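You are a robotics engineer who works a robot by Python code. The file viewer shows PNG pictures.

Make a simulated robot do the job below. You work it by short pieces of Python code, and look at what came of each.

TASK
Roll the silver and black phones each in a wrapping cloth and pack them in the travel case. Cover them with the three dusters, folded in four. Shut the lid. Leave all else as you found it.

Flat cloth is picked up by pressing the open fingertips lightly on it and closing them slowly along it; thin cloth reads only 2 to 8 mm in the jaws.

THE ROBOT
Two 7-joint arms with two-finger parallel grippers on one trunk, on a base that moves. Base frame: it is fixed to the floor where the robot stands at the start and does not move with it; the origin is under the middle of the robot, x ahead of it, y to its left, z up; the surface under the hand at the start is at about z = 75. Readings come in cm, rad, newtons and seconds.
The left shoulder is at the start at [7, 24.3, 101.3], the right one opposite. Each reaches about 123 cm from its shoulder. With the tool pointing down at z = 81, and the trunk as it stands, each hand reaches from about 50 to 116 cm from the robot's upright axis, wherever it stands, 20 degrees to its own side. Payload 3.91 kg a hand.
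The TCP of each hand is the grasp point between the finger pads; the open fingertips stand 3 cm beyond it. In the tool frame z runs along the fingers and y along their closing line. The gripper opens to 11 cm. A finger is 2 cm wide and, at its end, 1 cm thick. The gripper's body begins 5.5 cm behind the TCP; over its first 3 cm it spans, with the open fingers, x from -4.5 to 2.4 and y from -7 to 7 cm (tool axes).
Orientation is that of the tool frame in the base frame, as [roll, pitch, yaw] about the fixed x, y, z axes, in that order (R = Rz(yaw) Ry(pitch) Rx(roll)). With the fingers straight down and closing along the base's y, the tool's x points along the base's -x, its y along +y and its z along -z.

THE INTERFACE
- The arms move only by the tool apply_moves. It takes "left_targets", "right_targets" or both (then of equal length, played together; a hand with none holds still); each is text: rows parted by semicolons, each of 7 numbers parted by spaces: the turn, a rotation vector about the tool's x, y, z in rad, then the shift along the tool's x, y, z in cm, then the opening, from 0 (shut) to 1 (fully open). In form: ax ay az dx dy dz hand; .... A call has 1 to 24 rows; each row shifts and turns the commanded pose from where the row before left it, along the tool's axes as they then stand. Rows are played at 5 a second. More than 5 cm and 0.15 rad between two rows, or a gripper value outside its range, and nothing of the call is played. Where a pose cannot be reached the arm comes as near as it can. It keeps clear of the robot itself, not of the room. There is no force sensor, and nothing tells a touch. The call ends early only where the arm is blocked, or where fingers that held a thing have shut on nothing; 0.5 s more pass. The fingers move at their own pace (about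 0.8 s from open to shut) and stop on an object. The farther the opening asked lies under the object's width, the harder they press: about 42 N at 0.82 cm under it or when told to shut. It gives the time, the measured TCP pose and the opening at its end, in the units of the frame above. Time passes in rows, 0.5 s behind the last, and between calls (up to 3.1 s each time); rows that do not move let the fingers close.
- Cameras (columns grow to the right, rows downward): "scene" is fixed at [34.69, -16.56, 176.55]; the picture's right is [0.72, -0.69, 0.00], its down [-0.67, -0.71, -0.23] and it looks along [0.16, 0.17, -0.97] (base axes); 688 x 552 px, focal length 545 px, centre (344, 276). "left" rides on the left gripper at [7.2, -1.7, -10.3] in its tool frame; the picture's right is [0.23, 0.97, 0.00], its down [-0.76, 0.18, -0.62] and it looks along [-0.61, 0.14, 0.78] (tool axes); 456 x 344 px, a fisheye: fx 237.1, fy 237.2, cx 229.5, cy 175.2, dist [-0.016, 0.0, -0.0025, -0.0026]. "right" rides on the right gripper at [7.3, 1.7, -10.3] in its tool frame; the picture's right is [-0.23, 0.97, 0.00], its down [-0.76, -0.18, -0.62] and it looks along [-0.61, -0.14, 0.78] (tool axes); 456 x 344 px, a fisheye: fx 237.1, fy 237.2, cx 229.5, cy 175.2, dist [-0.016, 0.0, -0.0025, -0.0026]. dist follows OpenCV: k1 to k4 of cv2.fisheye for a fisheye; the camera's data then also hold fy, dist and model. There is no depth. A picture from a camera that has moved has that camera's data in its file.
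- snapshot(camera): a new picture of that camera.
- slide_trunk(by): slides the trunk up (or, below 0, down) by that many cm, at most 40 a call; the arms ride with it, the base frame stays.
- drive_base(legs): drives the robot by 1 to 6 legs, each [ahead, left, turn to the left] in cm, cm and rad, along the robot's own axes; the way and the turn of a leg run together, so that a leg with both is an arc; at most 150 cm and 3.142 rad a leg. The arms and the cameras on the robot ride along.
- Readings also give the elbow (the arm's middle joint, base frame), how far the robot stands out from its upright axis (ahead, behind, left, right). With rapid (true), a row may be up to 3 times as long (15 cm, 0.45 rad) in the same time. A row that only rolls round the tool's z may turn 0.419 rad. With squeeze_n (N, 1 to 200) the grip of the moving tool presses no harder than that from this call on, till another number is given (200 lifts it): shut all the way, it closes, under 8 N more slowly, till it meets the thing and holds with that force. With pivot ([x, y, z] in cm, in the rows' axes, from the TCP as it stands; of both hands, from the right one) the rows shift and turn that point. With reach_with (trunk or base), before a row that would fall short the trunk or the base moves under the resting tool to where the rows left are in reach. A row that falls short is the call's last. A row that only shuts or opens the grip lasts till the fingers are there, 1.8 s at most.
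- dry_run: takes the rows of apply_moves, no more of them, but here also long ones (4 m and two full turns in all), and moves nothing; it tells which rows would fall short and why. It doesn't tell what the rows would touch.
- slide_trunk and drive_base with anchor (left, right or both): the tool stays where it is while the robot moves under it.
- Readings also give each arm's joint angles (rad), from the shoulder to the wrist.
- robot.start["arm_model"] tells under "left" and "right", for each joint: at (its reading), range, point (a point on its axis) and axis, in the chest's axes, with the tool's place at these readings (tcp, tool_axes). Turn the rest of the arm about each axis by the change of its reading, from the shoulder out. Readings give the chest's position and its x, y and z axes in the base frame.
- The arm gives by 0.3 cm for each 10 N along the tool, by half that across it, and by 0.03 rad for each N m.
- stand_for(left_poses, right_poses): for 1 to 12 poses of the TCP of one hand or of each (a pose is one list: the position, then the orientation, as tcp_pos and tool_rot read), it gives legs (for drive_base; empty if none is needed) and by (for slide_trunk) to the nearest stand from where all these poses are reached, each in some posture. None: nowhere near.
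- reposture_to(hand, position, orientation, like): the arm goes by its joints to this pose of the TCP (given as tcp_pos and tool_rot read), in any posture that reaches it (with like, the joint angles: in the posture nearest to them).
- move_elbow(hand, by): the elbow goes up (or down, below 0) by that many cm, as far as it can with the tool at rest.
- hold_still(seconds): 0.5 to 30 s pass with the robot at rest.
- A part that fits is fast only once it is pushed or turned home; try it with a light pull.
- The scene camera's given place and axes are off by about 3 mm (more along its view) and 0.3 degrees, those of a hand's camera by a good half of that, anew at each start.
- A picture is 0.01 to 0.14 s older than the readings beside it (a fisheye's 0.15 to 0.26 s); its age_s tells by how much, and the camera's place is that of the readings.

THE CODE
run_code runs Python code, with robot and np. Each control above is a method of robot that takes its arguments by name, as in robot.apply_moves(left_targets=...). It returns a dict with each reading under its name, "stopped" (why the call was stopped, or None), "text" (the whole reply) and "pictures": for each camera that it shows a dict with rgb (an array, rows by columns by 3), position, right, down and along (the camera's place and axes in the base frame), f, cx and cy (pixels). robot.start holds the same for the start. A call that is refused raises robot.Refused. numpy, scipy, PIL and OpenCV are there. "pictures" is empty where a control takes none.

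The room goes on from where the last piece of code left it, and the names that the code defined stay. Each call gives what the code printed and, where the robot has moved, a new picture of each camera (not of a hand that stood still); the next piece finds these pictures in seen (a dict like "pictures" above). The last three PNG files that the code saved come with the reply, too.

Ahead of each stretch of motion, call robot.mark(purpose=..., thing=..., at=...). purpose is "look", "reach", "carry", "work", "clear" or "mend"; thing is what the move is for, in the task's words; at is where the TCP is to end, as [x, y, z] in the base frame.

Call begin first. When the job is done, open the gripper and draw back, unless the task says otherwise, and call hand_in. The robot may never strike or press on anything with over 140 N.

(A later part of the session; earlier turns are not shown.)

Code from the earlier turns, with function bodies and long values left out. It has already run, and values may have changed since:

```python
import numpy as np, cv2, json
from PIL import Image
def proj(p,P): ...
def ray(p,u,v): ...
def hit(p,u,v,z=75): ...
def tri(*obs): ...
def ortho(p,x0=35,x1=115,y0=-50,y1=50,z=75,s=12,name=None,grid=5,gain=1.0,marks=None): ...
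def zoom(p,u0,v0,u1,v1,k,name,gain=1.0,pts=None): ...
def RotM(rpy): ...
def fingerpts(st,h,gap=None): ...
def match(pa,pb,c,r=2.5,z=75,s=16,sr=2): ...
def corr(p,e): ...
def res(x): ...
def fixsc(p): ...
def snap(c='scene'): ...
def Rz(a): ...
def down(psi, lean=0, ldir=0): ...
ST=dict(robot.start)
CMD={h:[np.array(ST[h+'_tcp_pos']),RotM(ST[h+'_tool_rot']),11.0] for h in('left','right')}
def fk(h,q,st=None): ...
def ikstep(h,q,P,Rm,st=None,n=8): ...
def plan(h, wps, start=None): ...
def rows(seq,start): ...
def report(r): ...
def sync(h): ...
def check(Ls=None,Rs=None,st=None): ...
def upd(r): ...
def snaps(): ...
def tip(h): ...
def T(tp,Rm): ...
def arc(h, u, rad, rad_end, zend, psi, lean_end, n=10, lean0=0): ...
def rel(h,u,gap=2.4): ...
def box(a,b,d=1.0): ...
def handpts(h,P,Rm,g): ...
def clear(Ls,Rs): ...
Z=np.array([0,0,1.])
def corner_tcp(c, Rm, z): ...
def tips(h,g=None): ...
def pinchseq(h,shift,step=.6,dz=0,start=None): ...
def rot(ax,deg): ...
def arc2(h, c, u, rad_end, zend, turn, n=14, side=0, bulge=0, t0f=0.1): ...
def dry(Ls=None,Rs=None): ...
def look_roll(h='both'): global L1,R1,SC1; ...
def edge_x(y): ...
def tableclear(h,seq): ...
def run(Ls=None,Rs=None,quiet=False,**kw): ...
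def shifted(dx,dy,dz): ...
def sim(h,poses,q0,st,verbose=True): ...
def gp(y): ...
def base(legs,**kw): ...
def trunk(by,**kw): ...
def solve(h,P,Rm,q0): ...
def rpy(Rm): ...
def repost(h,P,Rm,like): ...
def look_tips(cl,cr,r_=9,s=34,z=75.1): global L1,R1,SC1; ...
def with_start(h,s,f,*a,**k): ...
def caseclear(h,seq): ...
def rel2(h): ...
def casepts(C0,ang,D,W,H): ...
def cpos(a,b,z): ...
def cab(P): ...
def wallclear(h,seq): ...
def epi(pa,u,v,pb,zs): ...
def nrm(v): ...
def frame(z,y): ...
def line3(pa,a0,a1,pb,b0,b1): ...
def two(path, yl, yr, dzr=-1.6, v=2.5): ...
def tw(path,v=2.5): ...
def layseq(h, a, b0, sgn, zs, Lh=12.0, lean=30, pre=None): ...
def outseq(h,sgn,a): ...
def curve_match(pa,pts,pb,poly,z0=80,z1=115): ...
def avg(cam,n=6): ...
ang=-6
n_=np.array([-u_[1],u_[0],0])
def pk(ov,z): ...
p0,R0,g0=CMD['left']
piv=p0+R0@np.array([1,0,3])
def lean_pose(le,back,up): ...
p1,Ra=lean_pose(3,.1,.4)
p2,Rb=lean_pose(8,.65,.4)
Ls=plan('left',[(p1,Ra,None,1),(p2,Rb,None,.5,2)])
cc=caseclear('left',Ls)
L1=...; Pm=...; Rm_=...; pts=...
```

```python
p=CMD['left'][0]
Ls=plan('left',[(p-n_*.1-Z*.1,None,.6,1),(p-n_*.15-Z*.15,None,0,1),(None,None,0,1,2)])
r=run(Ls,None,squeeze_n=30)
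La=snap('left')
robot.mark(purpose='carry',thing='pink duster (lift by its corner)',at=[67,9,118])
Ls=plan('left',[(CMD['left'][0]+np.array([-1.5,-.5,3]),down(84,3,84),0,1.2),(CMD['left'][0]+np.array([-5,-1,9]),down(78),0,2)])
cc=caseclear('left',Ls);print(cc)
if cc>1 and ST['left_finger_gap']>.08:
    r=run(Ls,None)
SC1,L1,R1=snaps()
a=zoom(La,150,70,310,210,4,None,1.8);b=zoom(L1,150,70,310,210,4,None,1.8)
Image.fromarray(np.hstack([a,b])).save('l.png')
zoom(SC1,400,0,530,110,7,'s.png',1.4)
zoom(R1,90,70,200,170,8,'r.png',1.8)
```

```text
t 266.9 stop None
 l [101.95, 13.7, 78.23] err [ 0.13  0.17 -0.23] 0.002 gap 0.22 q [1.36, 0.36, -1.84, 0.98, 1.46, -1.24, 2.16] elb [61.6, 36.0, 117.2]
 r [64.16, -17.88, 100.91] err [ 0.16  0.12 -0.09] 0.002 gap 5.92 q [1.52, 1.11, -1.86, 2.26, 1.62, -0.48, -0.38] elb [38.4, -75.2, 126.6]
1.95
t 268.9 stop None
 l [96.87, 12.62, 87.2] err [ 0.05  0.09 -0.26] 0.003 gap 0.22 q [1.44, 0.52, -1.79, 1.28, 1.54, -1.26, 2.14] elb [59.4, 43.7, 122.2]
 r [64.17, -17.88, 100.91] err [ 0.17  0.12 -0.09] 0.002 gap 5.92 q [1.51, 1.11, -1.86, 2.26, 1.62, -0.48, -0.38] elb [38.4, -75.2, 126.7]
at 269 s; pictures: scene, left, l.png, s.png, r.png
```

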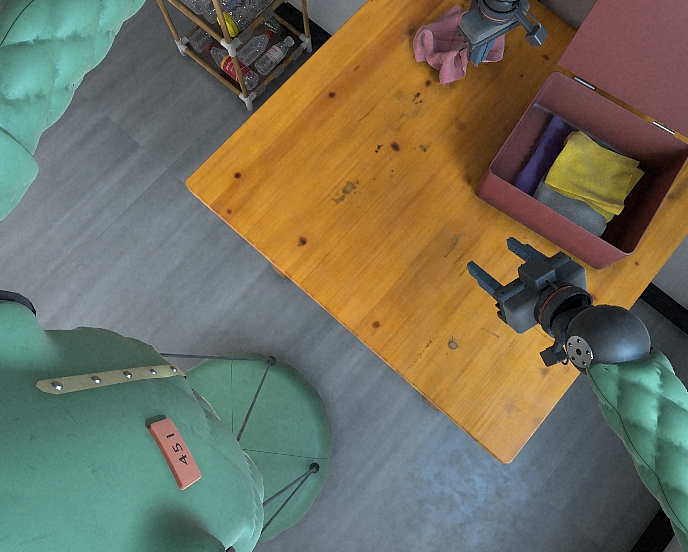

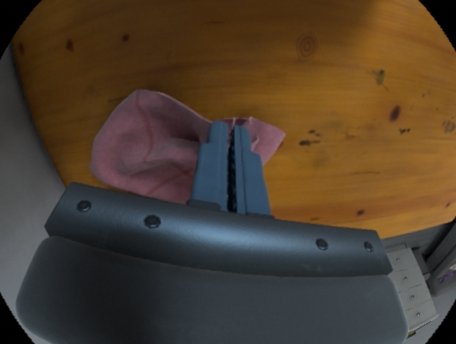

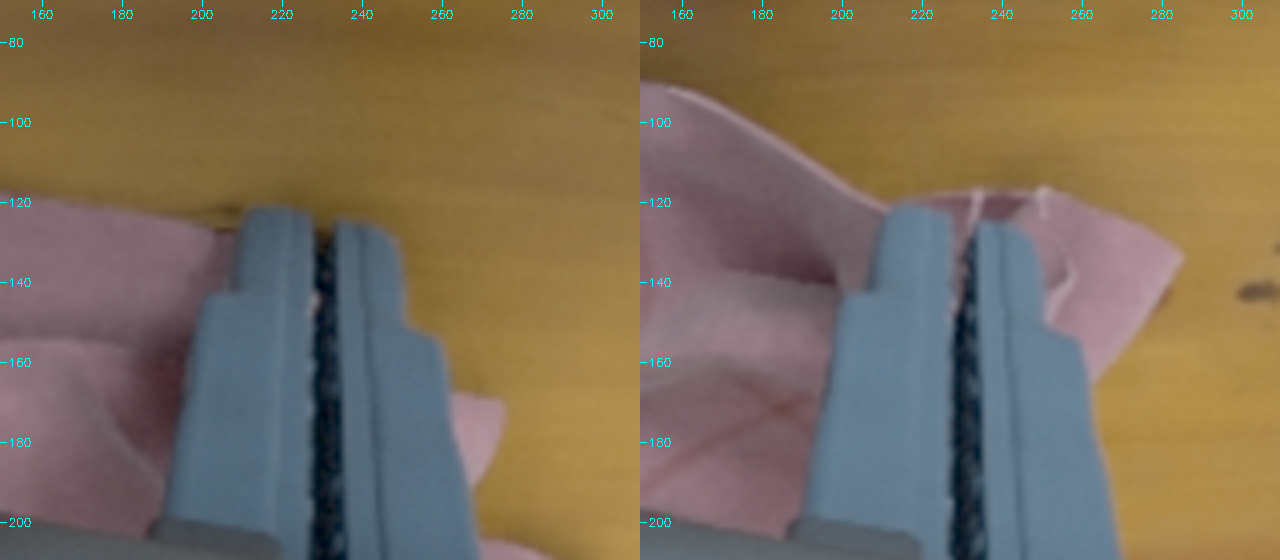

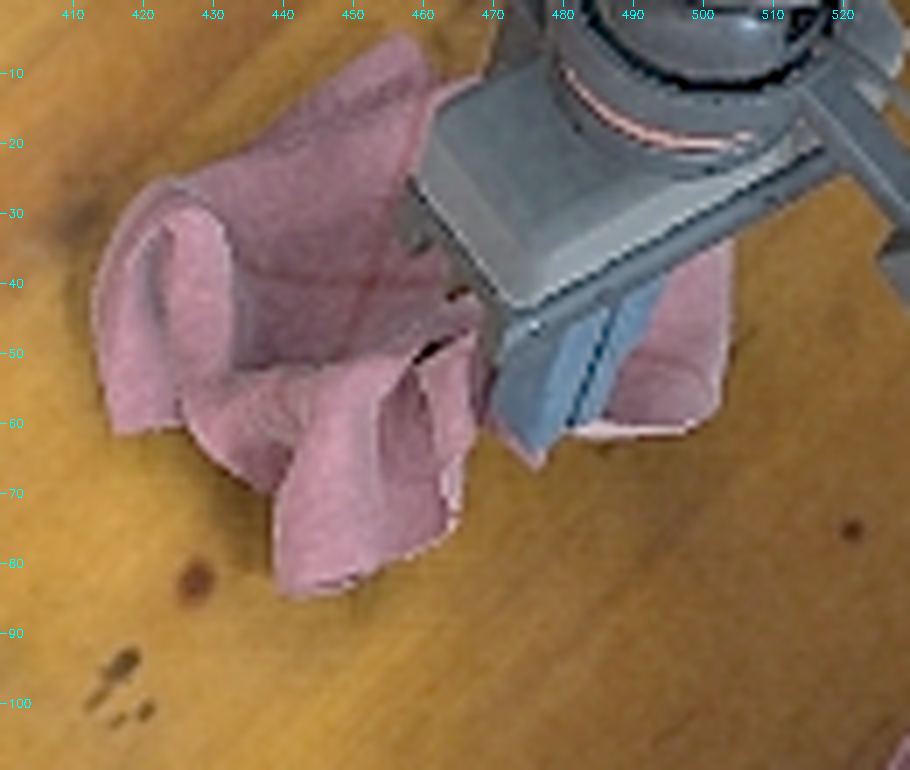

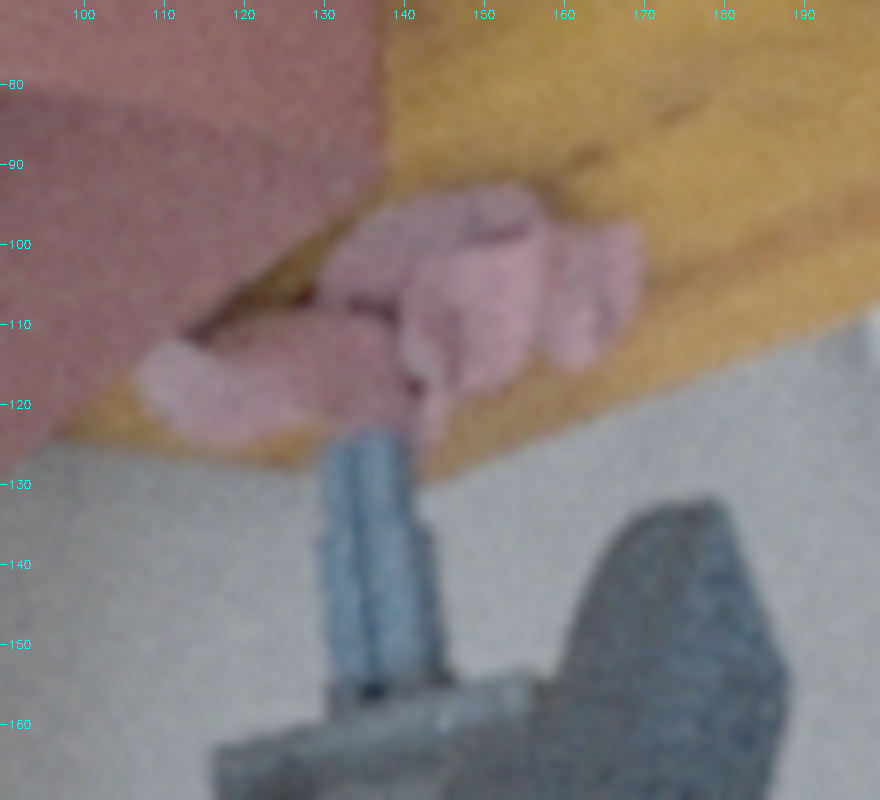

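```python
Ls=plan('left',[((92,15,101),down(40),0,3),((82,14,115),down(-25),0,3),((69,9,118),down(-88),0,2.5)])
print(len(Ls),caseclear('left',Ls));clear(Ls,None);check(Ls,None);ok=dry(Ls,None)
```

```text
21 12.28
hand-hand 27.8 at 20 of 21 min z [87.17 98.31]
left 21 margin [1.22 0.94 0.78 0.43 1.15 0.43 0.98] end [ 1.74  0.79 -1.62  2.08  1.71 -1.58 -0.25] elbow [ 51.  56. 136.]
every row is in reach
at 269 s; pictures: scene
```

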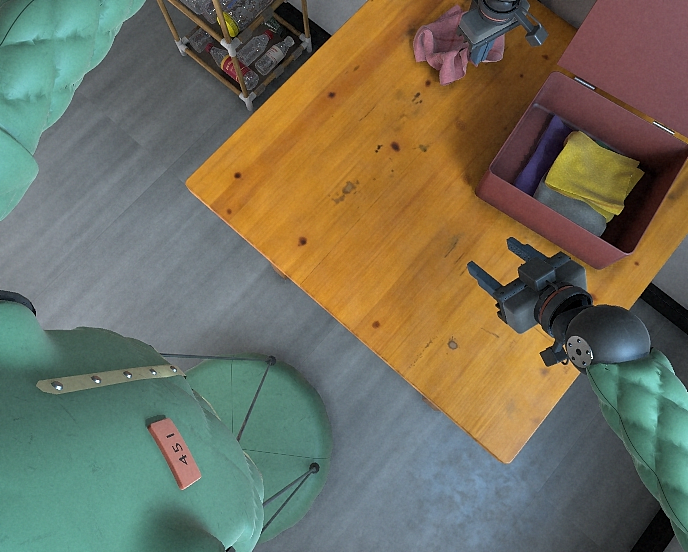

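```python
robot.mark(purpose='carry',thing='pink duster (lift by its corner)',at=[69,9,118])
r=run(Ls,None)
SC1,L1,R1=snaps()
zoom(SC1,290,20,490,220,5,'s.png',1.3)
zoom(R1,60,20,360,260,3,'r.png',1.8)
```

```text
t 274.0 stop None
 l [69.05, 9.02, 117.75] err [ 0.05  0.02 -0.25] 0.007 gap 0.24 q [1.75, 0.8, -1.62, 2.1, 1.72, -1.58, -0.23] elb [50.9, 56.2, 136.3]
 r [64.14, -17.87, 100.91] err [ 0.14  0.13 -0.09] 0.002 gap 5.92 q [1.52, 1.1, -1.87, 2.25, 1.63, -0.47, -0.39] elb [38.5, -75.1, 126.9]
at 275 s; pictures: scene, left, s.png, r.png
```

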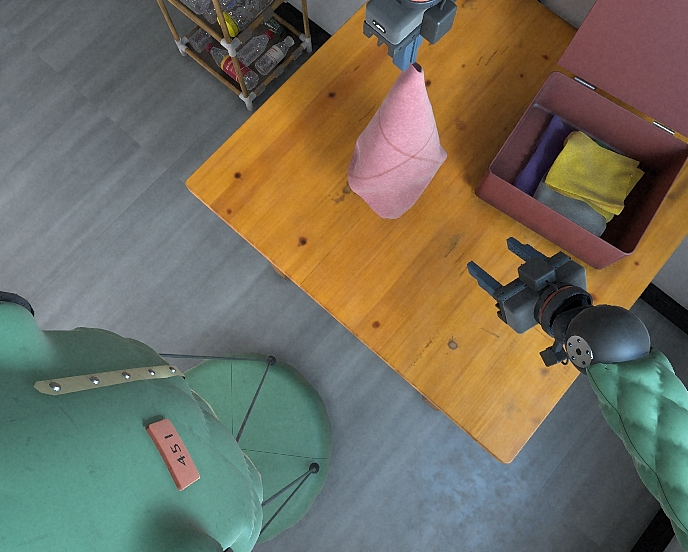

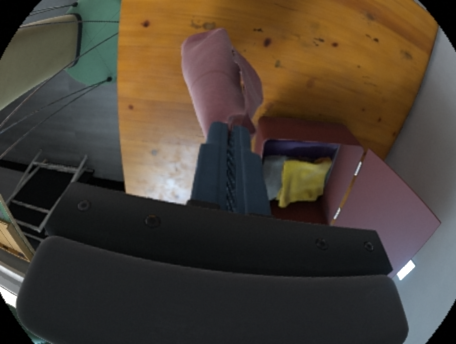

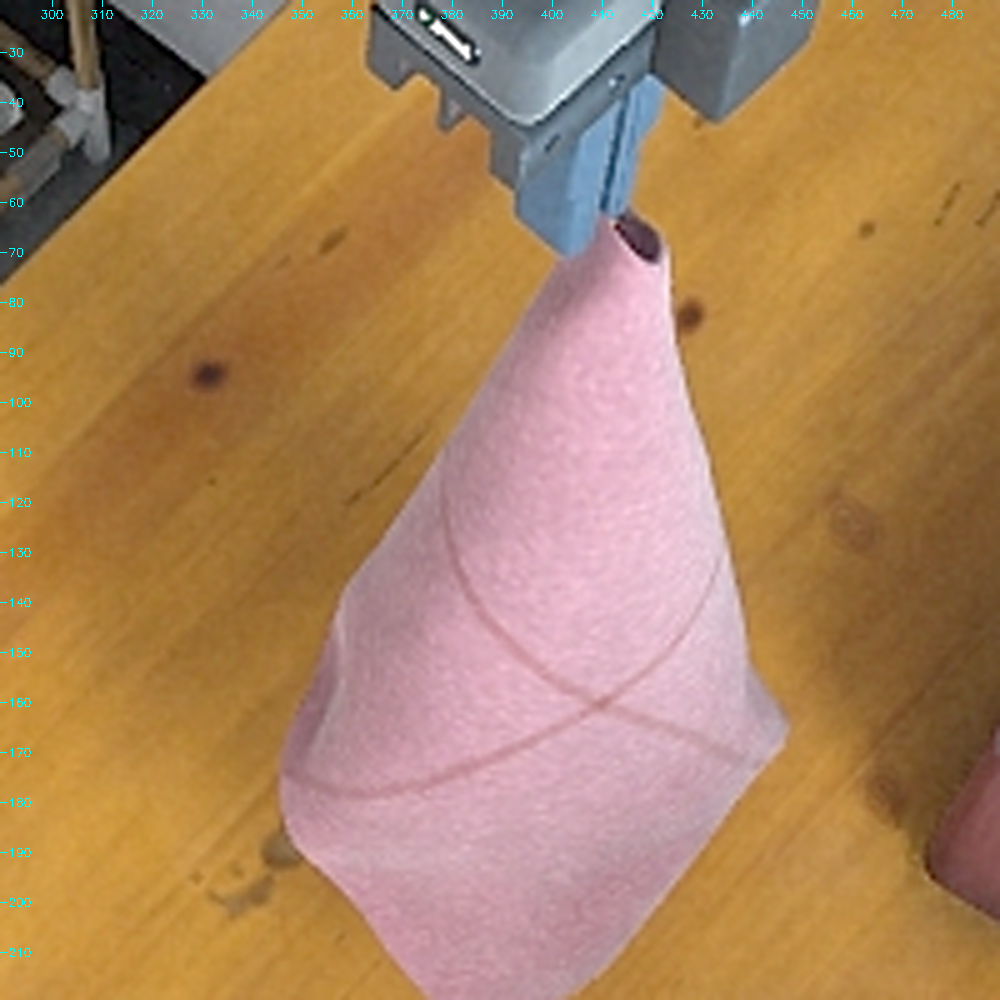

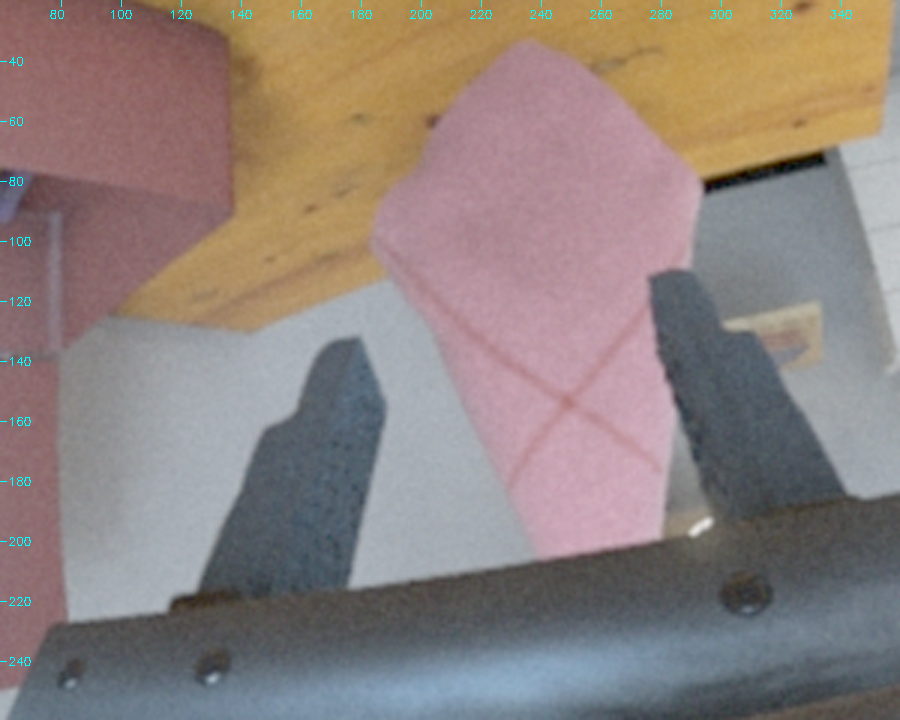

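```python
SC1,L1,R1=avg('scene',3),avg('left',4),avg('right',4)
zoom(SC1,320,40,480,240,5,'s.png',1.3)
zoom(L1,160,10,300,150,7,'l.png',1.8)
zoom(R1,150,10,330,220,4,'r.png',1.8)
```

```text
at 279 s; pictures: s.png, l.png, r.png
```

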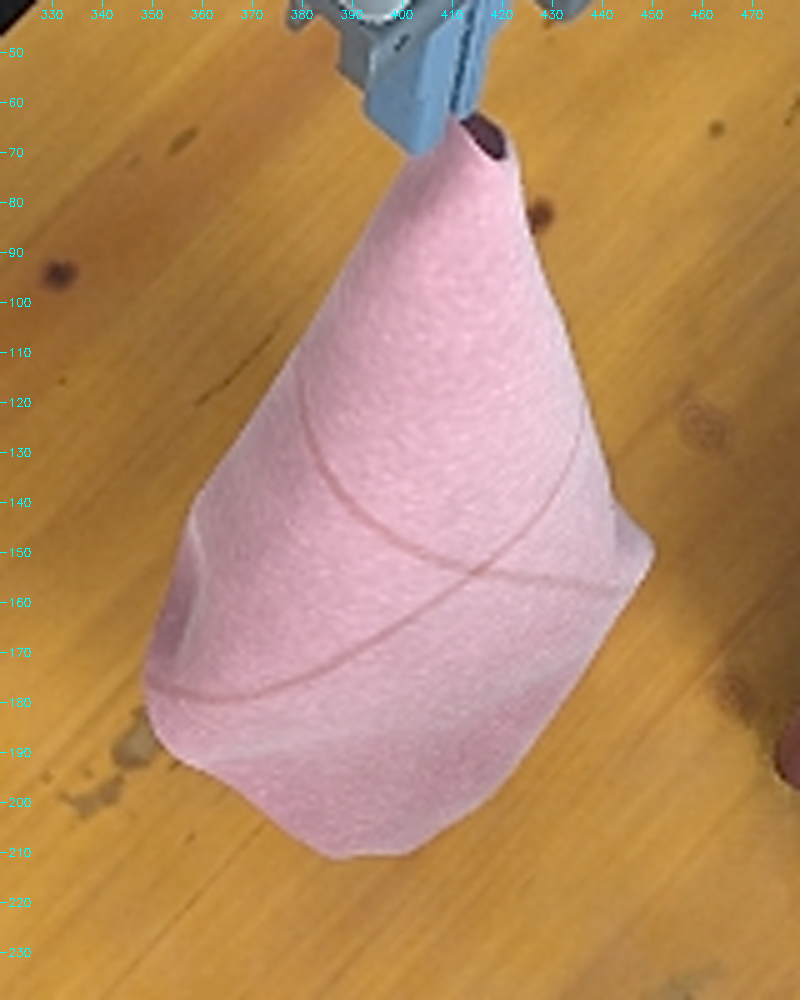

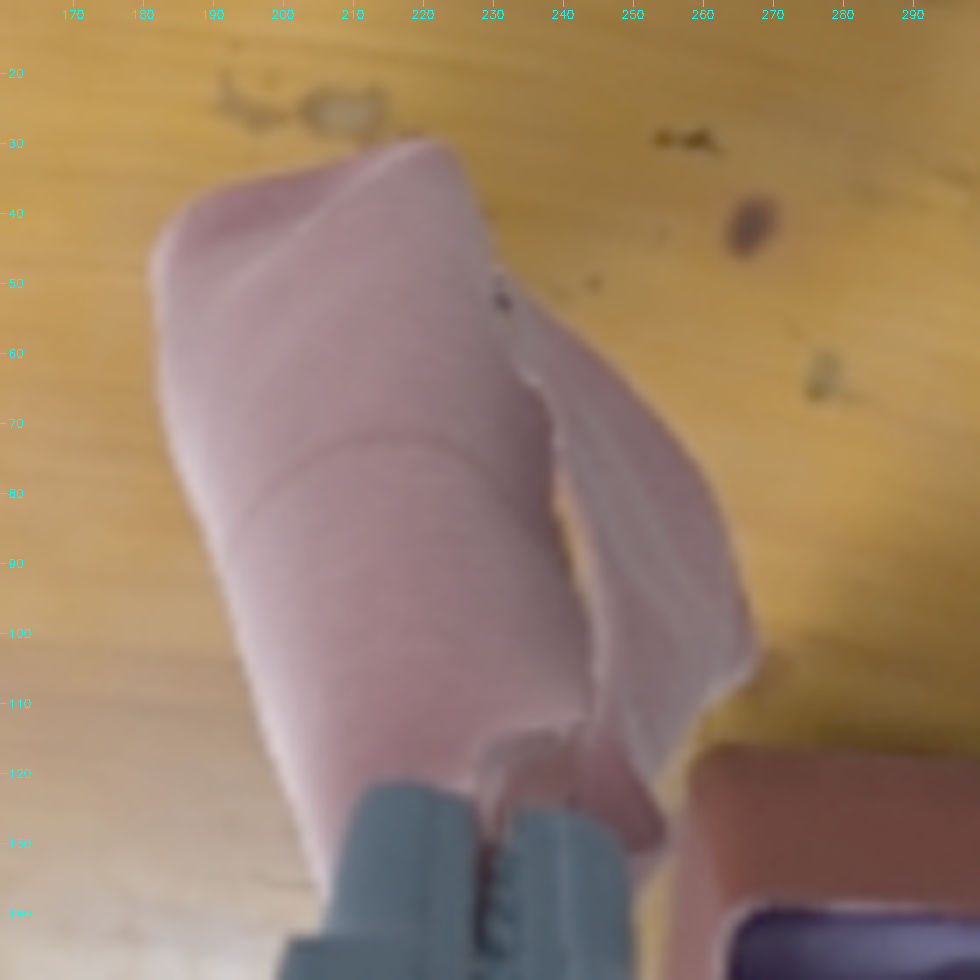

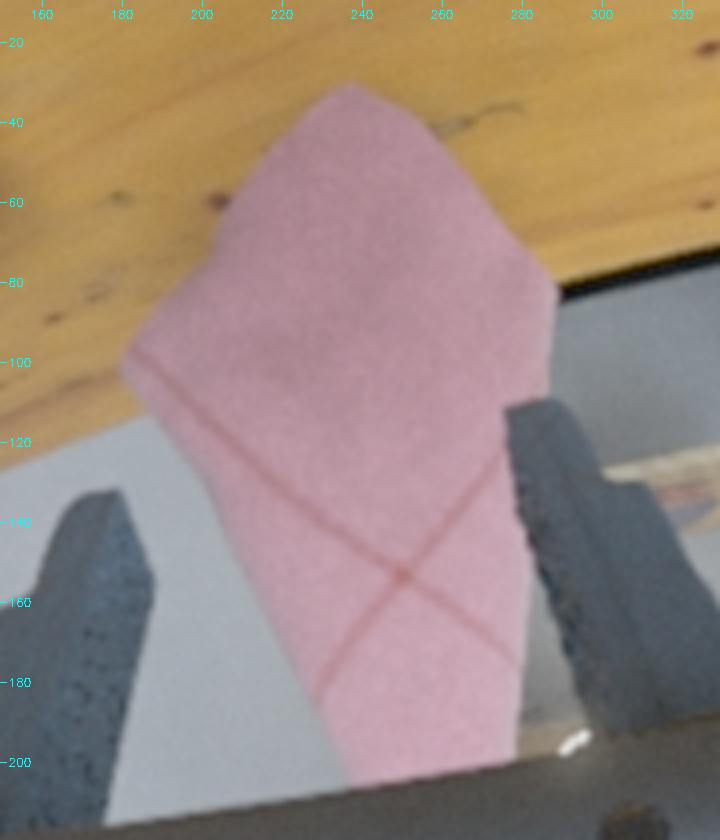

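```python
A=tip('left')
for nm,(u,v) in {'B':(231,48),'flap max':(268,102),'flap mid':(257,70),'C lobe':(222,30),'lobe2':(182,46),'edge mid':(241,80)}.items():
    print(nm,[(z,hit(L1,u,v,z)[:2].round(1).tolist(),round(np.linalg.norm(hit(L1,u,v,z)-A),1)) for z in(100,94,90,87)])
print(tri((SC1,450,150),(R1,180,101),(L1,268,102)))
print(tri((SC1,387,211),(R1,237,30)))
print(tri((SC1,415,154),(R1,250,153)))
print(tri((SC1,352,186),(R1,289,82),(L1,182,46)))
print(tri((SC1,358,141),(L1,222,30)))
```

```text
B [(100, [68.1, 12.7], np.float64(15.5)), (94, [68.4, 11.9], np.float64(21.2)), (90, [68.5, 11.4], np.float64(25.1)), (87, [68.6, 11.0], np.float64(28.1))]
flap max [(100, [74.4, 7.4], np.float64(16.0)), (94, [76.0, 5.5], np.float64(22.4)), (90, [77.1, 4.2], np.float64(26.7)), (87, [77.9, 3.2], np.float64(29.9))]
flap mid [(100, [71.8, 11.0], np.float64(15.4)), (94, [72.8, 9.8], np.float64(21.4)), (90, [73.5, 9.0], np.float64(25.4)), (87, [74.0, 8.5], np.float64(28.5))]
C lobe [(100, [66.6, 14.6], np.float64(16.2)), (94, [66.5, 14.2], np.float64(21.8)), (90, [66.4, 13.9], np.float64(25.6)), (87, [66.4, 13.7], np.float64(28.5))]
lobe2 [(100, [62.6, 11.6], np.float64(16.5)), (94, [61.6, 10.6], np.float64(22.3)), (90, [61.0, 10.0], np.float64(26.3)), (87, [60.5, 9.5], np.float64(29.3))]
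edge mid [(100, [70.4, 9.2], np.float64(15.1)), (94, [71.1, 7.6], np.float64(21.1)), (90, [71.5, 6.6], np.float64(25.2)), (87, [71.9, 5.9], np.float64(28.3))]
(array([78.14118592,  2.75594904, 86.67168451]), [np.float64(0.36), np.float64(0.2), np.float64(0.37)])
(array([65.84425281,  4.1958951 , 76.03422614]), [np.float64(0.56), np.float64(0.56)])
(array([68.29906262,  3.29840033, 97.94382914]), [np.float64(0.02), np.float64(0.02)])
(array([60.58688672,  9.41939064, 86.56918736]), [np.float64(0.25), np.float64(0.14), np.float64(0.17)])
(array([66.40633331, 13.89289957, 89.70663126]), [np.float64(0.0), np.float64(0.0)])
at 279 s; pictures: none, as the robot has not moved
```

```python
Ls=plan('left',[((71,9,124),down(22),0,2,18)])
print(len(Ls));clear(Ls,None);check(Ls,None);ok=dry(Ls,None)
if ok:
    robot.mark(purpose='work',thing='pink duster (present its second corner)',at=[71,9,124])
    r=run(Ls,None)
    SC1,L1,R1=snaps()
```

```text
18
hand-hand 27.5 at 2 of 18 min z [115.33  98.31]
left 18 margin [1.08 1.17 0.88 0.44 1.04 0.43 1.39] end [ 1.89  0.77 -1.69  2.01  1.83 -1.57  1.61] elbow [ 51.  55. 142.]
every row is in reach
t 282.8 stop None
 l [71.08, 9.06, 123.73] err [ 0.08  0.06 -0.27] 0.005 gap 0.22 q [1.9, 0.78, -1.68, 2.03, 1.83, -1.57, 1.63] elb [50.4, 55.21, 142.2]
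 r [64.14, -17.86, 100.9] err [ 0.14  0.14 -0.1 ] 0.002 gap 5.92 q [1.52, 1.1, -1.87, 2.25, 1.63, -0.47, -0.39] elb [38.5, -75.1, 126.9]
at 284 s; pictures: scene, left
```

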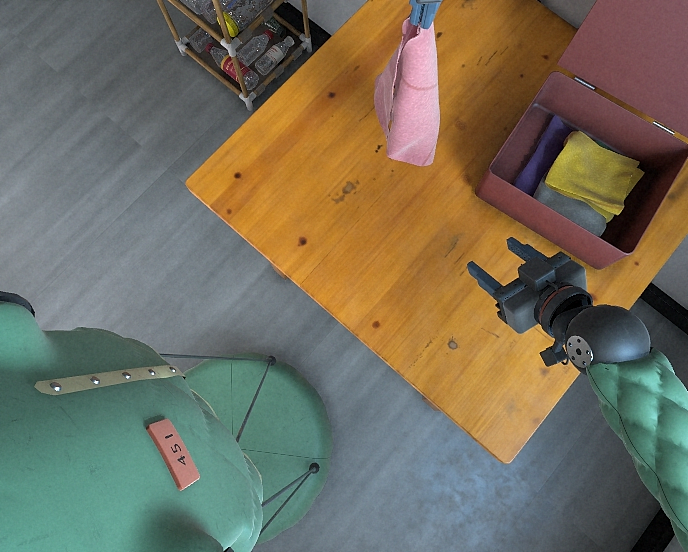

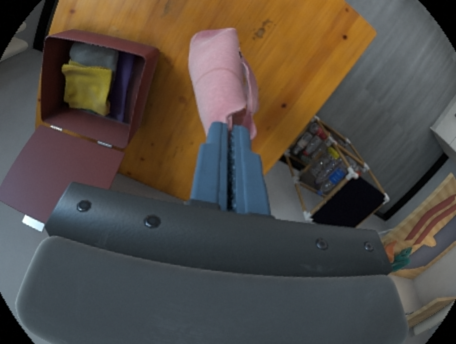

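```python
SC1,L1,R1=avg('scene',3),avg('left',4),avg('right',4)
zoom(SC1,350,0,510,200,5,'s.png',1.3)
zoom(L1,160,10,320,150,6,'l.png',1.8)
zoom(R1,130,30,330,230,5,'r.png',1.8)
```

```text
at 287 s; pictures: s.png, l.png, r.png
```

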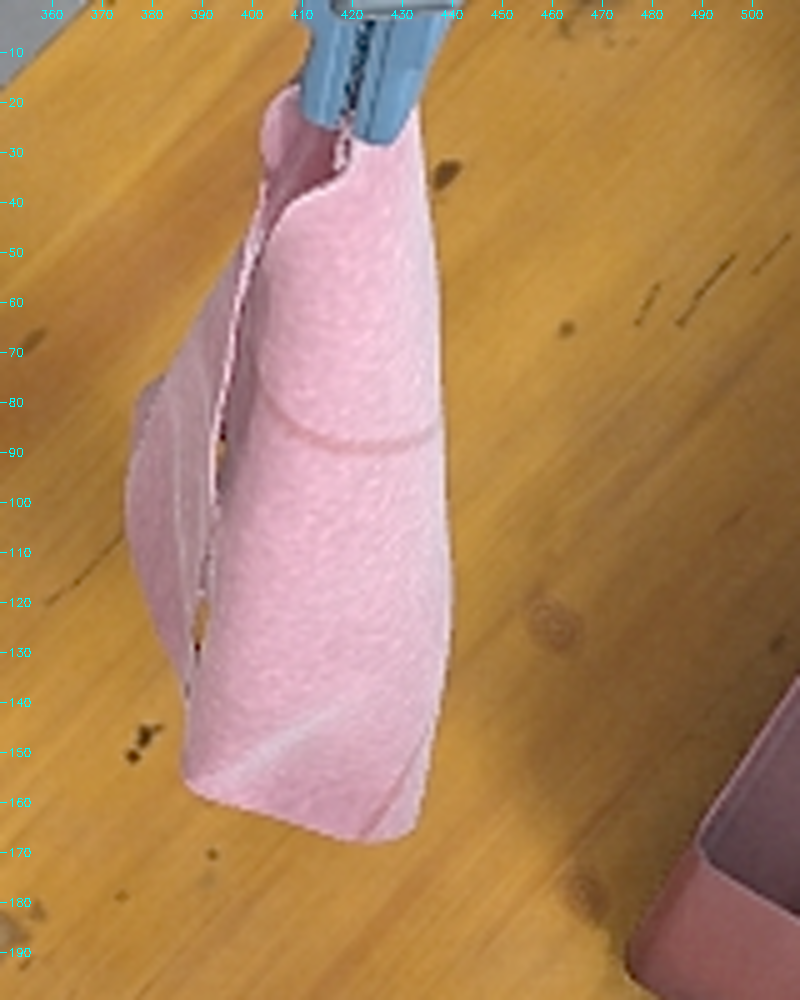

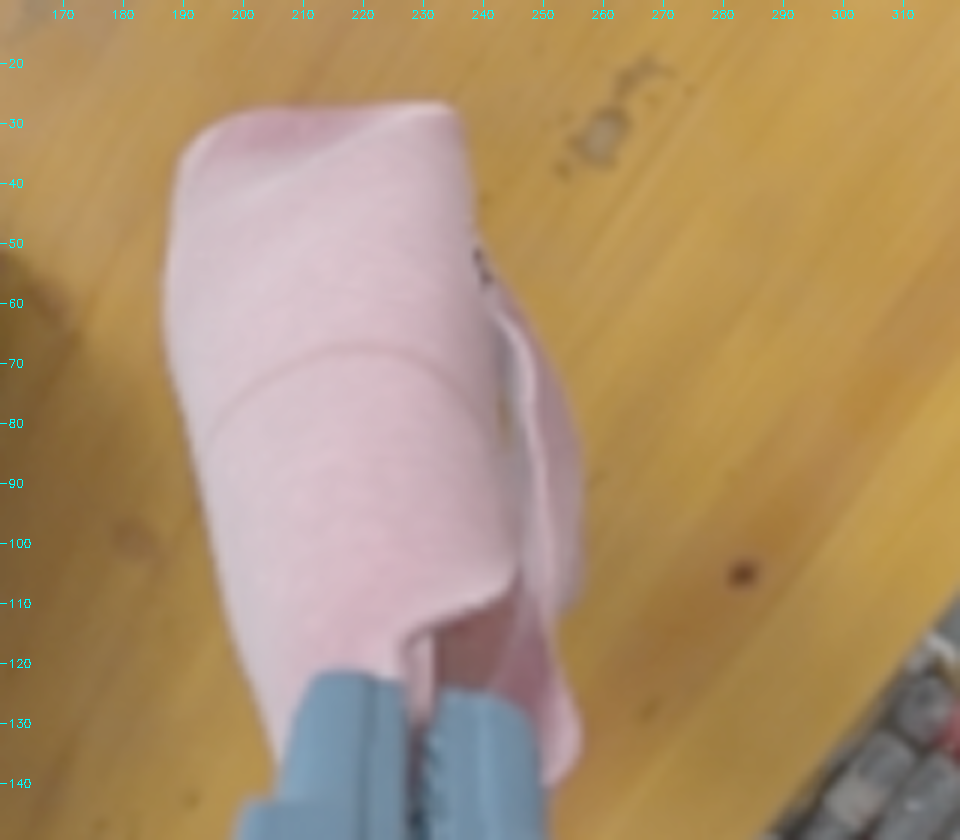

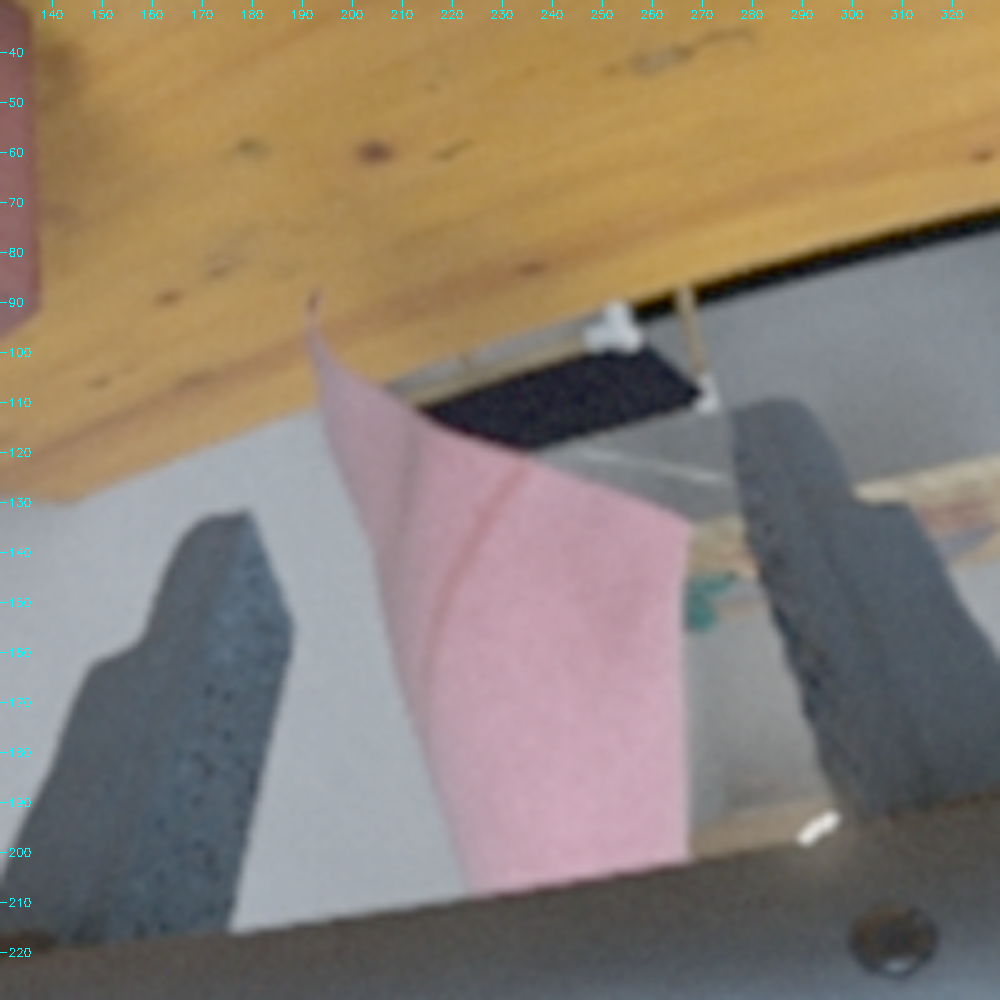

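```python
A=tip('left')
for nm,o in {'lobe pt':((SC1,387,157),(R1,267,134),(L1,235,27)),'mid CD':((SC1,421.5,167.5),(R1,235,121)),'B?':((SC1,387,138),(L1,239,51)),'flap':((SC1,378,78),(L1,255,110)),'edge':((SC1,393,88),(L1,249,85)),'curl':((SC1,406,41),(L1,245,106))}.items():
    X,e=tri(*o);print(nm,X.round(1),e,round(np.linalg.norm(X-A),1))
ims=[]
for i in range(5):
    p=snap('scene');ims.append(zoom(p,365,0,455,180,3,None,1.3))
Image.fromarray(np.hstack(ims)).save('s.png')
```

```text
lobe pt [65.8  6.6 95.2] [np.float64(0.15), np.float64(0.07), np.float64(0.14)] 26.4
mid CD [69.4  2.1 93.1] [np.float64(0.07), np.float64(0.07)] 28.8
B? [68.7  9.5 93.9] [np.float64(0.03), np.float64(0.03)] 27.2
flap [76.2 19.  92.2] [np.float64(0.18), np.float64(0.18)] 30.9
edge [ 70.9  11.9 103.6] [np.float64(0.28), np.float64(0.28)] 17.6
curl [ 69.5   9.5 117.9] [np.float64(0.05), np.float64(0.05)] 3.4
at 287 s; pictures: s.png
```

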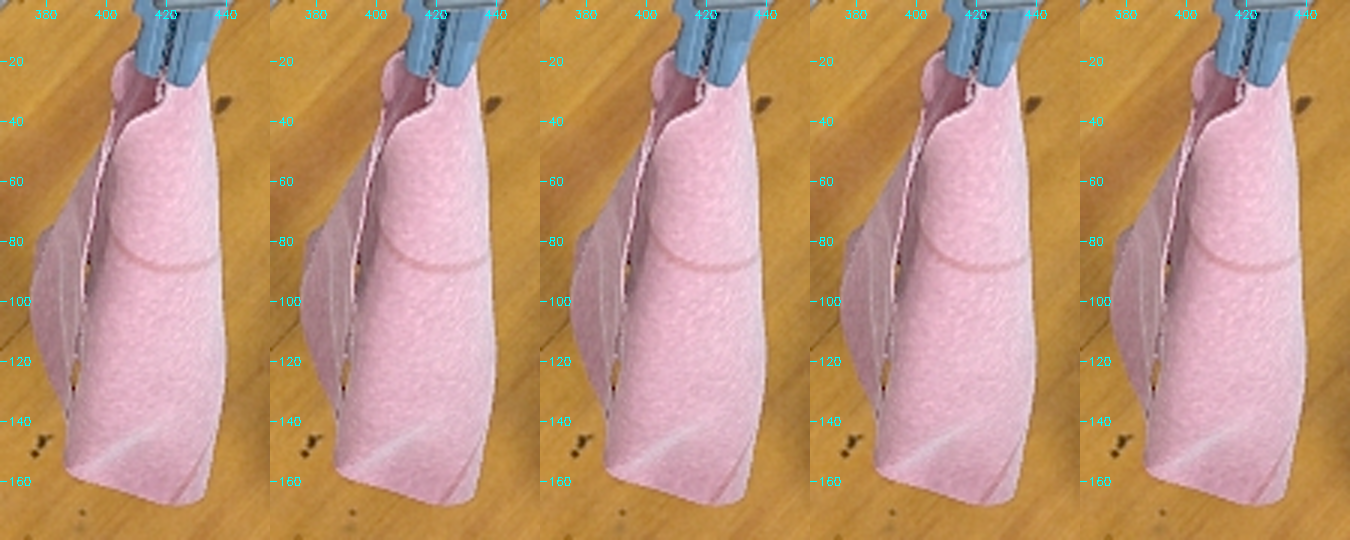

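```python
def hangR(psi,t): return down(psi,t,psi+180)
tp=np.array([60,13,121.5])
wp=[(None,down(-40),0,2),(None,down(-105),0,2)]
for f in (.25,.5,.75,1):
    Rm=hangR(-105-f*125,35*f);wp.append((T(np.array([71,9,121])*(1-f)+tp*f,Rm),Rm,0,3))
Ls=plan('left',wp)
print(len(Ls));clear(Ls,None);check(Ls,None);ok=dry(Ls,None)
```

```text
22
hand-hand 29.7 at 12 of 22 min z [120.91  98.31]
left 22 margin [1.1  1.17 0.91 0.05 1.05 0.28 0.31] end [ 1.69  1.2  -1.42  2.46  1.54 -1.14 -2.69] elbow [ 34.  69. 132.]
every row is in reach
at 287 s; pictures: scene
```

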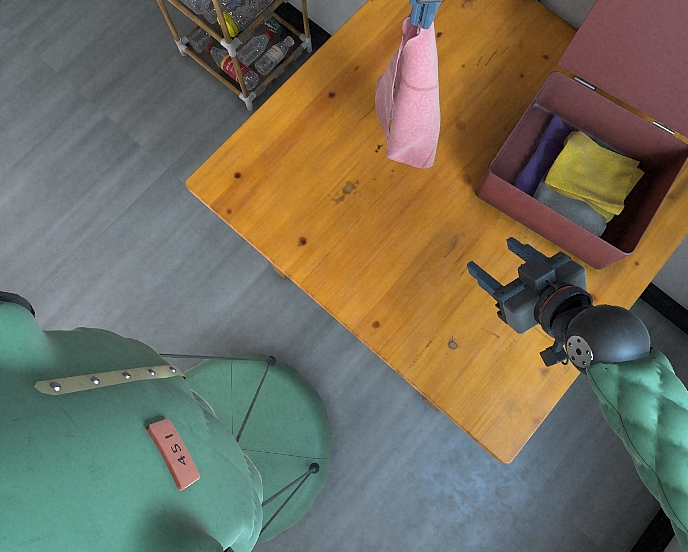

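```python
tp=np.array([67,13,121.5])
wp=[(None,down(-40),0,2),(None,down(-105),0,2)]
for f in (.25,.5,.75,1):
    Rm=hangR(-105-f*130,35*f);wp.append((T(np.array([71,9,121])*(1-f)+tp*f,Rm),Rm,0,3))
Ls=plan('left',wp)
print(len(Ls));check(Ls,None);ok=dry(Ls,None)
if ok:
    robot.mark(purpose='work',thing='pink duster (present its second corner)',at=list(np.round(Ls[-1][0],1)))
    r=run(Ls,None)
```

```text
26
left 26 margin [1.1  1.17 0.91 0.2  1.05 0.29 0.1 ] end [ 1.65  1.14 -1.43  2.29  1.61 -1.11 -2.9 ] elbow [ 37.  67. 132.]
every row is in reach
t 293.2 stop None
 l [66.1, 14.51, 123.67] err [ 0.09  0.1  -0.29] 0.005 gap 0.24 q [1.66, 1.14, -1.43, 2.32, 1.59, -1.11, -2.89] elb [36.7, 67.8, 132.3]
 r [64.15, -17.76, 100.91] err [ 0.15  0.24 -0.09] 0.002 gap 5.92 q [1.52, 1.1, -1.87, 2.25, 1.63, -0.47, -0.39] elb [38.6, -75.1, 127.1]
at 293 s; pictures: scene, left
```

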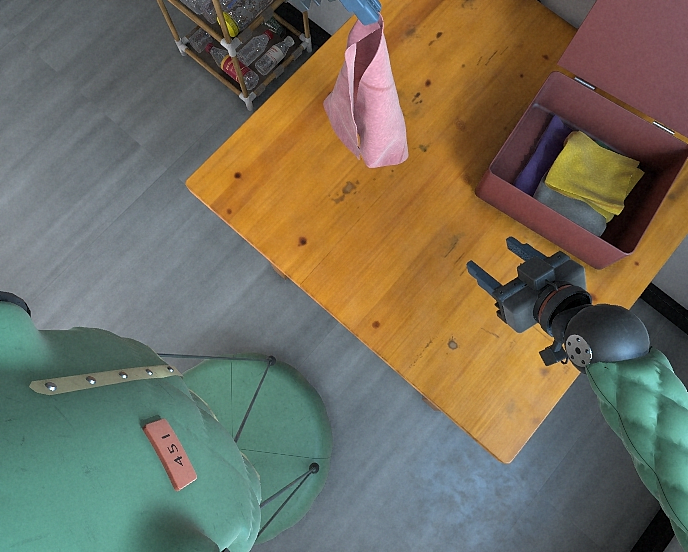

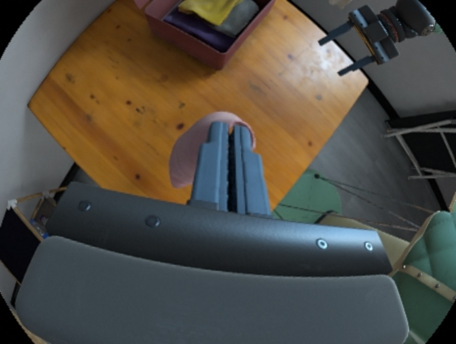

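```python
SC1,L1,R1=avg('scene',3),avg('left',4),avg('right',4)
zoom(SC1,310,0,490,200,5,'s.png',1.3)
zoom(L1,140,50,340,210,5,'l.png',1.8)
zoom(R1,150,40,350,230,5,'r.png',1.8)
```

```text
at 297 s; pictures: s.png, l.png, r.png
```

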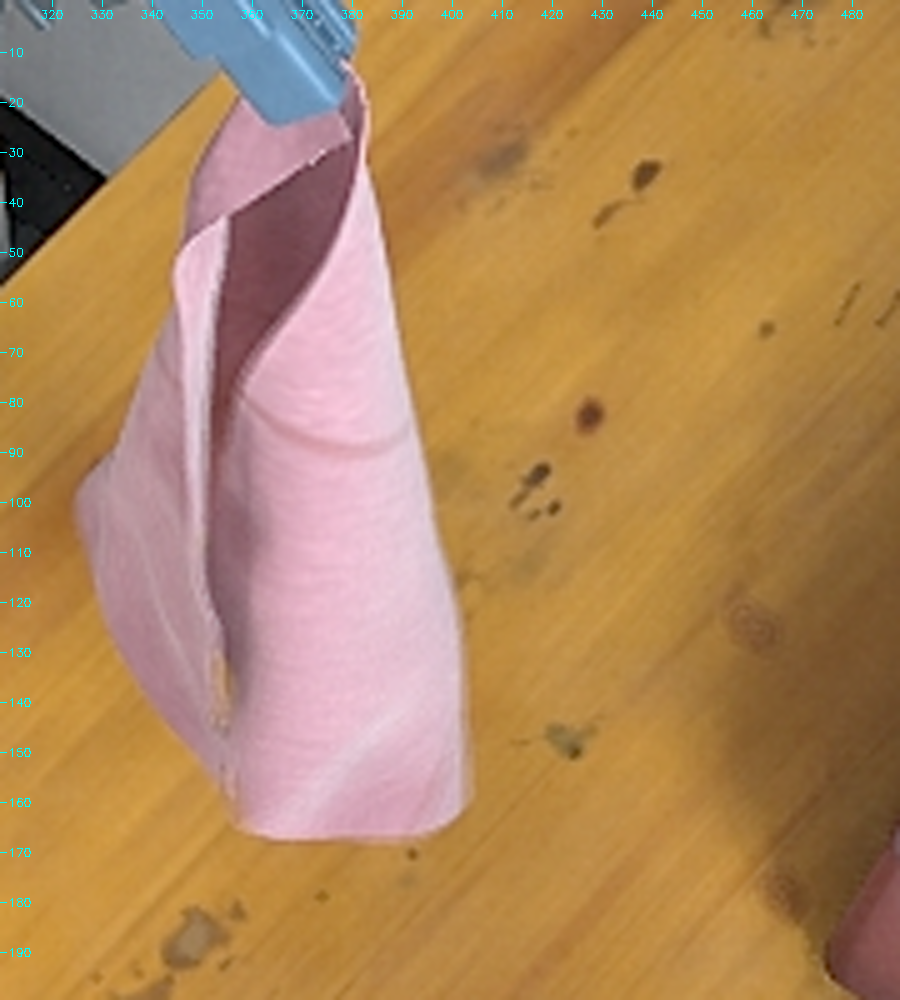

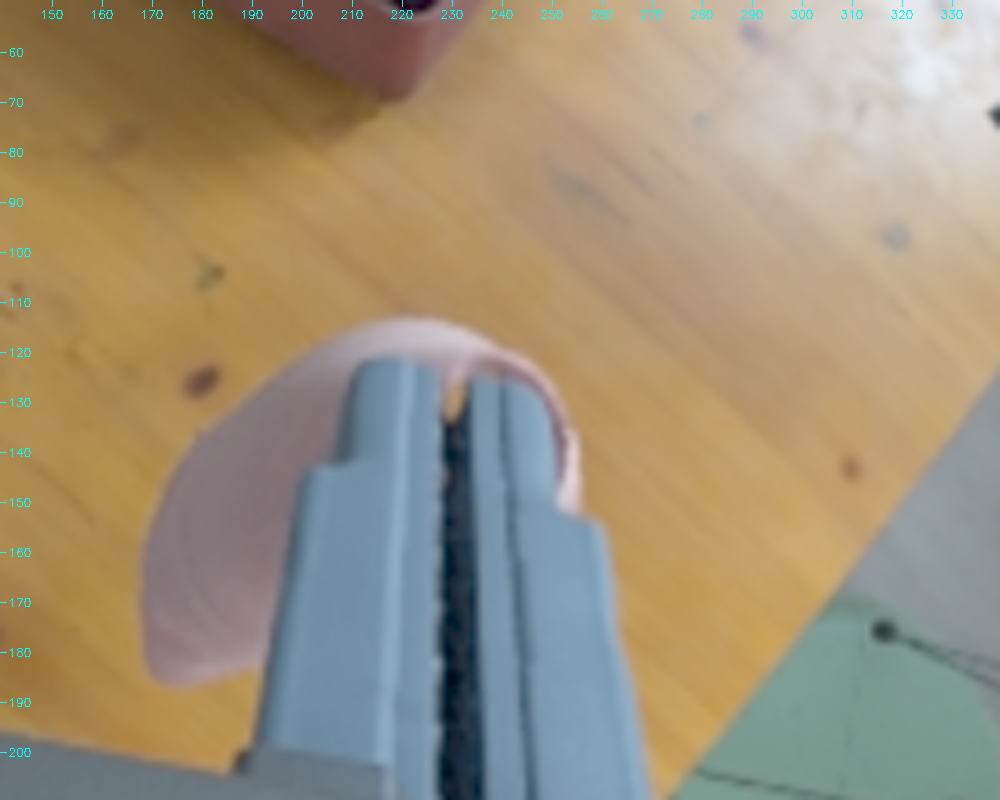

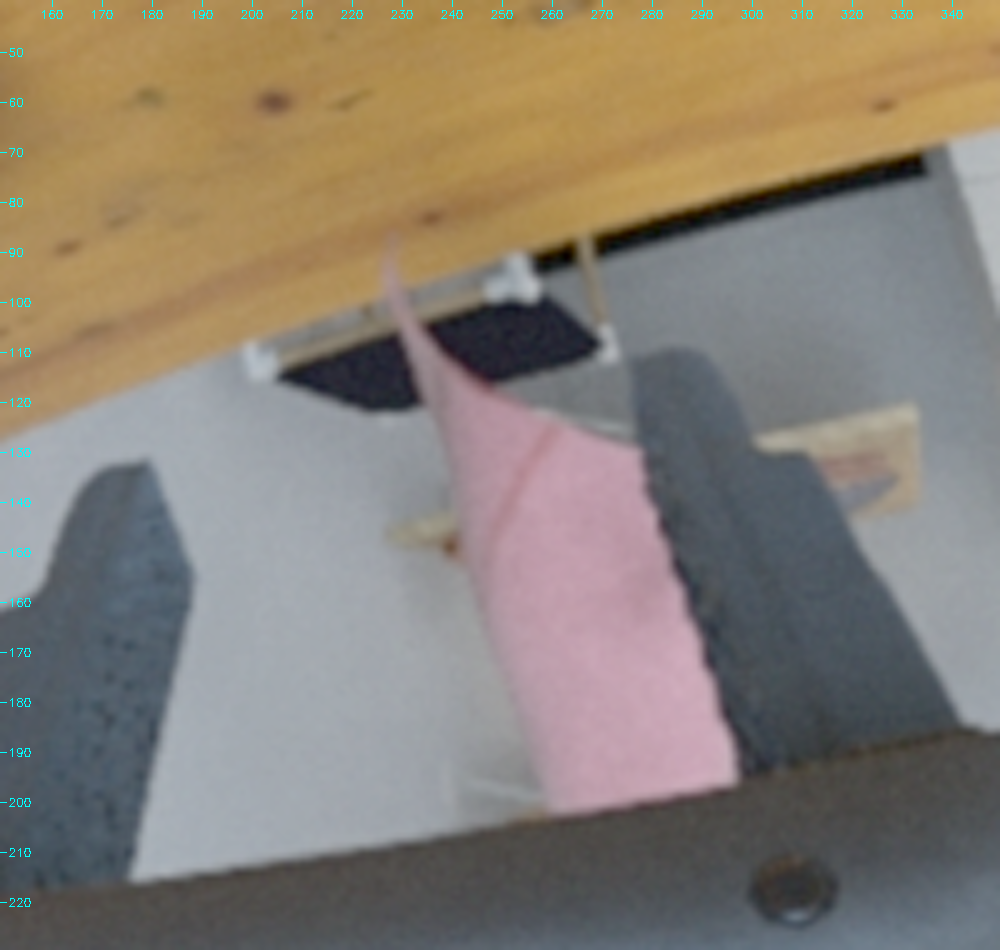

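```python
A=tip('left');print(A)
for nm,(u,v) in {'B':(355,155),'edge lo':(352.5,135),'lobe':(358,165),'flap':(325,100),'flap2':(336,135)}.items():
    print(nm,[(z,hit(SC1,u,v,z)[:2].round(1).tolist(),round(np.linalg.norm(hit(SC1,u,v,z)-A),1)) for z in(97,95,93,91)])
def hR(head,pitch):
    z=np.array([np.cos(np.radians(head))*np.cos(np.radians(pitch)),np.sin(np.radians(head))*np.cos(np.radians(pitch)),np.sin(np.radians(pitch))])
    y=np.array([-np.sin(np.radians(head)),np.cos(np.radians(head)),0]);return np.column_stack([np.cross(y,z),y,z])
print(hR(78,-40).round(2),down(78,50,78).round(2))
B=hit(SC1,355,155,93.5)
for hd in(35,45,55,65):
    Rm=hR(hd,-8);Rs=plan('right',[(T(B-Rm[:,2]*9,Rm),Rm,5,3),(T(B+Rm[:,2]*2.5,Rm),Rm,5,3)]);print(hd,tableclear('right',Rs));check(None,Rs)
```

```text
[ 67.   13.  121.5]
B [(97, [61.7, 9.9], np.float64(25.2)), (95, [62.4, 10.6], np.float64(27.0)), (93, [63.1, 11.3], np.float64(28.8)), (91, [63.8, 11.9], np.float64(30.7))]
edge lo [(97, [63.8, 12.7], np.float64(24.7)), (95, [64.6, 13.4], np.float64(26.6)), (93, [65.3, 14.2], np.float64(28.6)), (91, [66.0, 14.9], np.float64(30.6))]
lobe [(97, [60.9, 8.4], np.float64(25.7)), (95, [61.6, 9.0], np.float64(27.3)), (93, [62.2, 9.6], np.float64(29.1)), (91, [62.9, 10.3], np.float64(30.9))]
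flap [(97, [64.9, 20.2], np.float64(25.6)), (95, [65.6, 21.1], np.float64(27.8)), (93, [66.4, 22.1], np.float64(29.9)), (91, [67.1, 23.0], np.float64(32.1))]
flap2 [(97, [61.9, 14.5], np.float64(25.1)), (95, [62.6, 15.3], np.float64(27.0)), (93, [63.3, 16.1], np.float64(28.9)), (91, [64.0, 16.8], np.float64(30.9))]
[[-0.13 -0.98  0.16]
 [-0.63  0.21  0.75]
 [-0.77  0.   -0.64]] [[-0.13 -0.98  0.16]
 [-0.63  0.21  0.75]
 [-0.77 -0.   -0.64]]
35 9.95
right 13 margin [1.48 0.83 0.67 0.1  1.56 1.06 1.91] end [ 0.5   0.43 -1.25  2.14 -0.51 -0.88  1.09] elbow [ 37. -48.  86.]
45 9.95
right 12 margin [1.48 0.87 0.67 0.14 1.52 1.31 2.03] end [ 0.49  0.47 -1.19  2.13 -0.33 -0.68  0.95] elbow [ 36. -50.  86.]
55 9.95
right 12 margin [1.48 0.91 0.67 0.18 1.42 1.51 2.23] end [ 0.51  0.51 -1.17  2.11 -0.08 -0.5   0.75] elbow [ 37. -52.  88.]
65 9.95
right 11 margin [1.49 0.95 0.68 0.23 1.36 1.65 2.49] end [ 0.59  0.55 -1.21  2.08  0.26 -0.35  0.5 ] elbow [ 39. -54.  91.]
at 297 s; pictures: none, as the robot has not moved
```

```python
Rm=hangR(-195,35);Ls=plan('left',[(T((70,11,121.5),Rm),Rm,0,2,8)])
Rr=hR(88,-14);Rs=plan('right',[(T((67.3,-6.5,96.5),Rr),Rr,5,2,8)])
print(tableclear('right',Rs),caseclear('right',Rs));clear(Ls,Rs);check(Ls,Rs);ok=dry(Ls,Rs)
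if ok:
    robot.mark(purpose='reach',thing='pink duster (second corner)',at=[67.7,6.3,94])
    r=run(Ls,Rs)
```

```text
14.75 13.7
hand-hand 28.7 at 7 of 8 min z [120.93  89.75]
left 8 margin [1.26 1.36 1.07 0.18 1.33 0.62 0.22] end [ 1.71  0.96 -1.49  2.33  1.21 -1.39 -2.  ] elbow [ 45.  62. 135.]
right 8 margin [1.49 1.33 0.71 0.31 0.47 1.54 1.63] end [ 0.96  0.93 -1.39  2.01  2.39 -0.46 -1.37] elbow [ 40. -70. 110.]
every row is in reach
t 300.2 stop None
 l [68.44, 11.59, 123.69] err [ 0.1   0.14 -0.27] 0.005 gap 0.24 q [1.72, 0.97, -1.49, 2.35, 1.22, -1.4, -1.98] elb [44.3, 62.6, 134.7]
 r [67.37, -9.24, 97.24] err [0.17 0.17 0.01] 0.005 gap 4.91 q [0.96, 0.94, -1.38, 2.04, 2.37, -0.46, -1.35] elb [40.1, -69.9, 109.9]
at 300 s; pictures: scene, right, left
```

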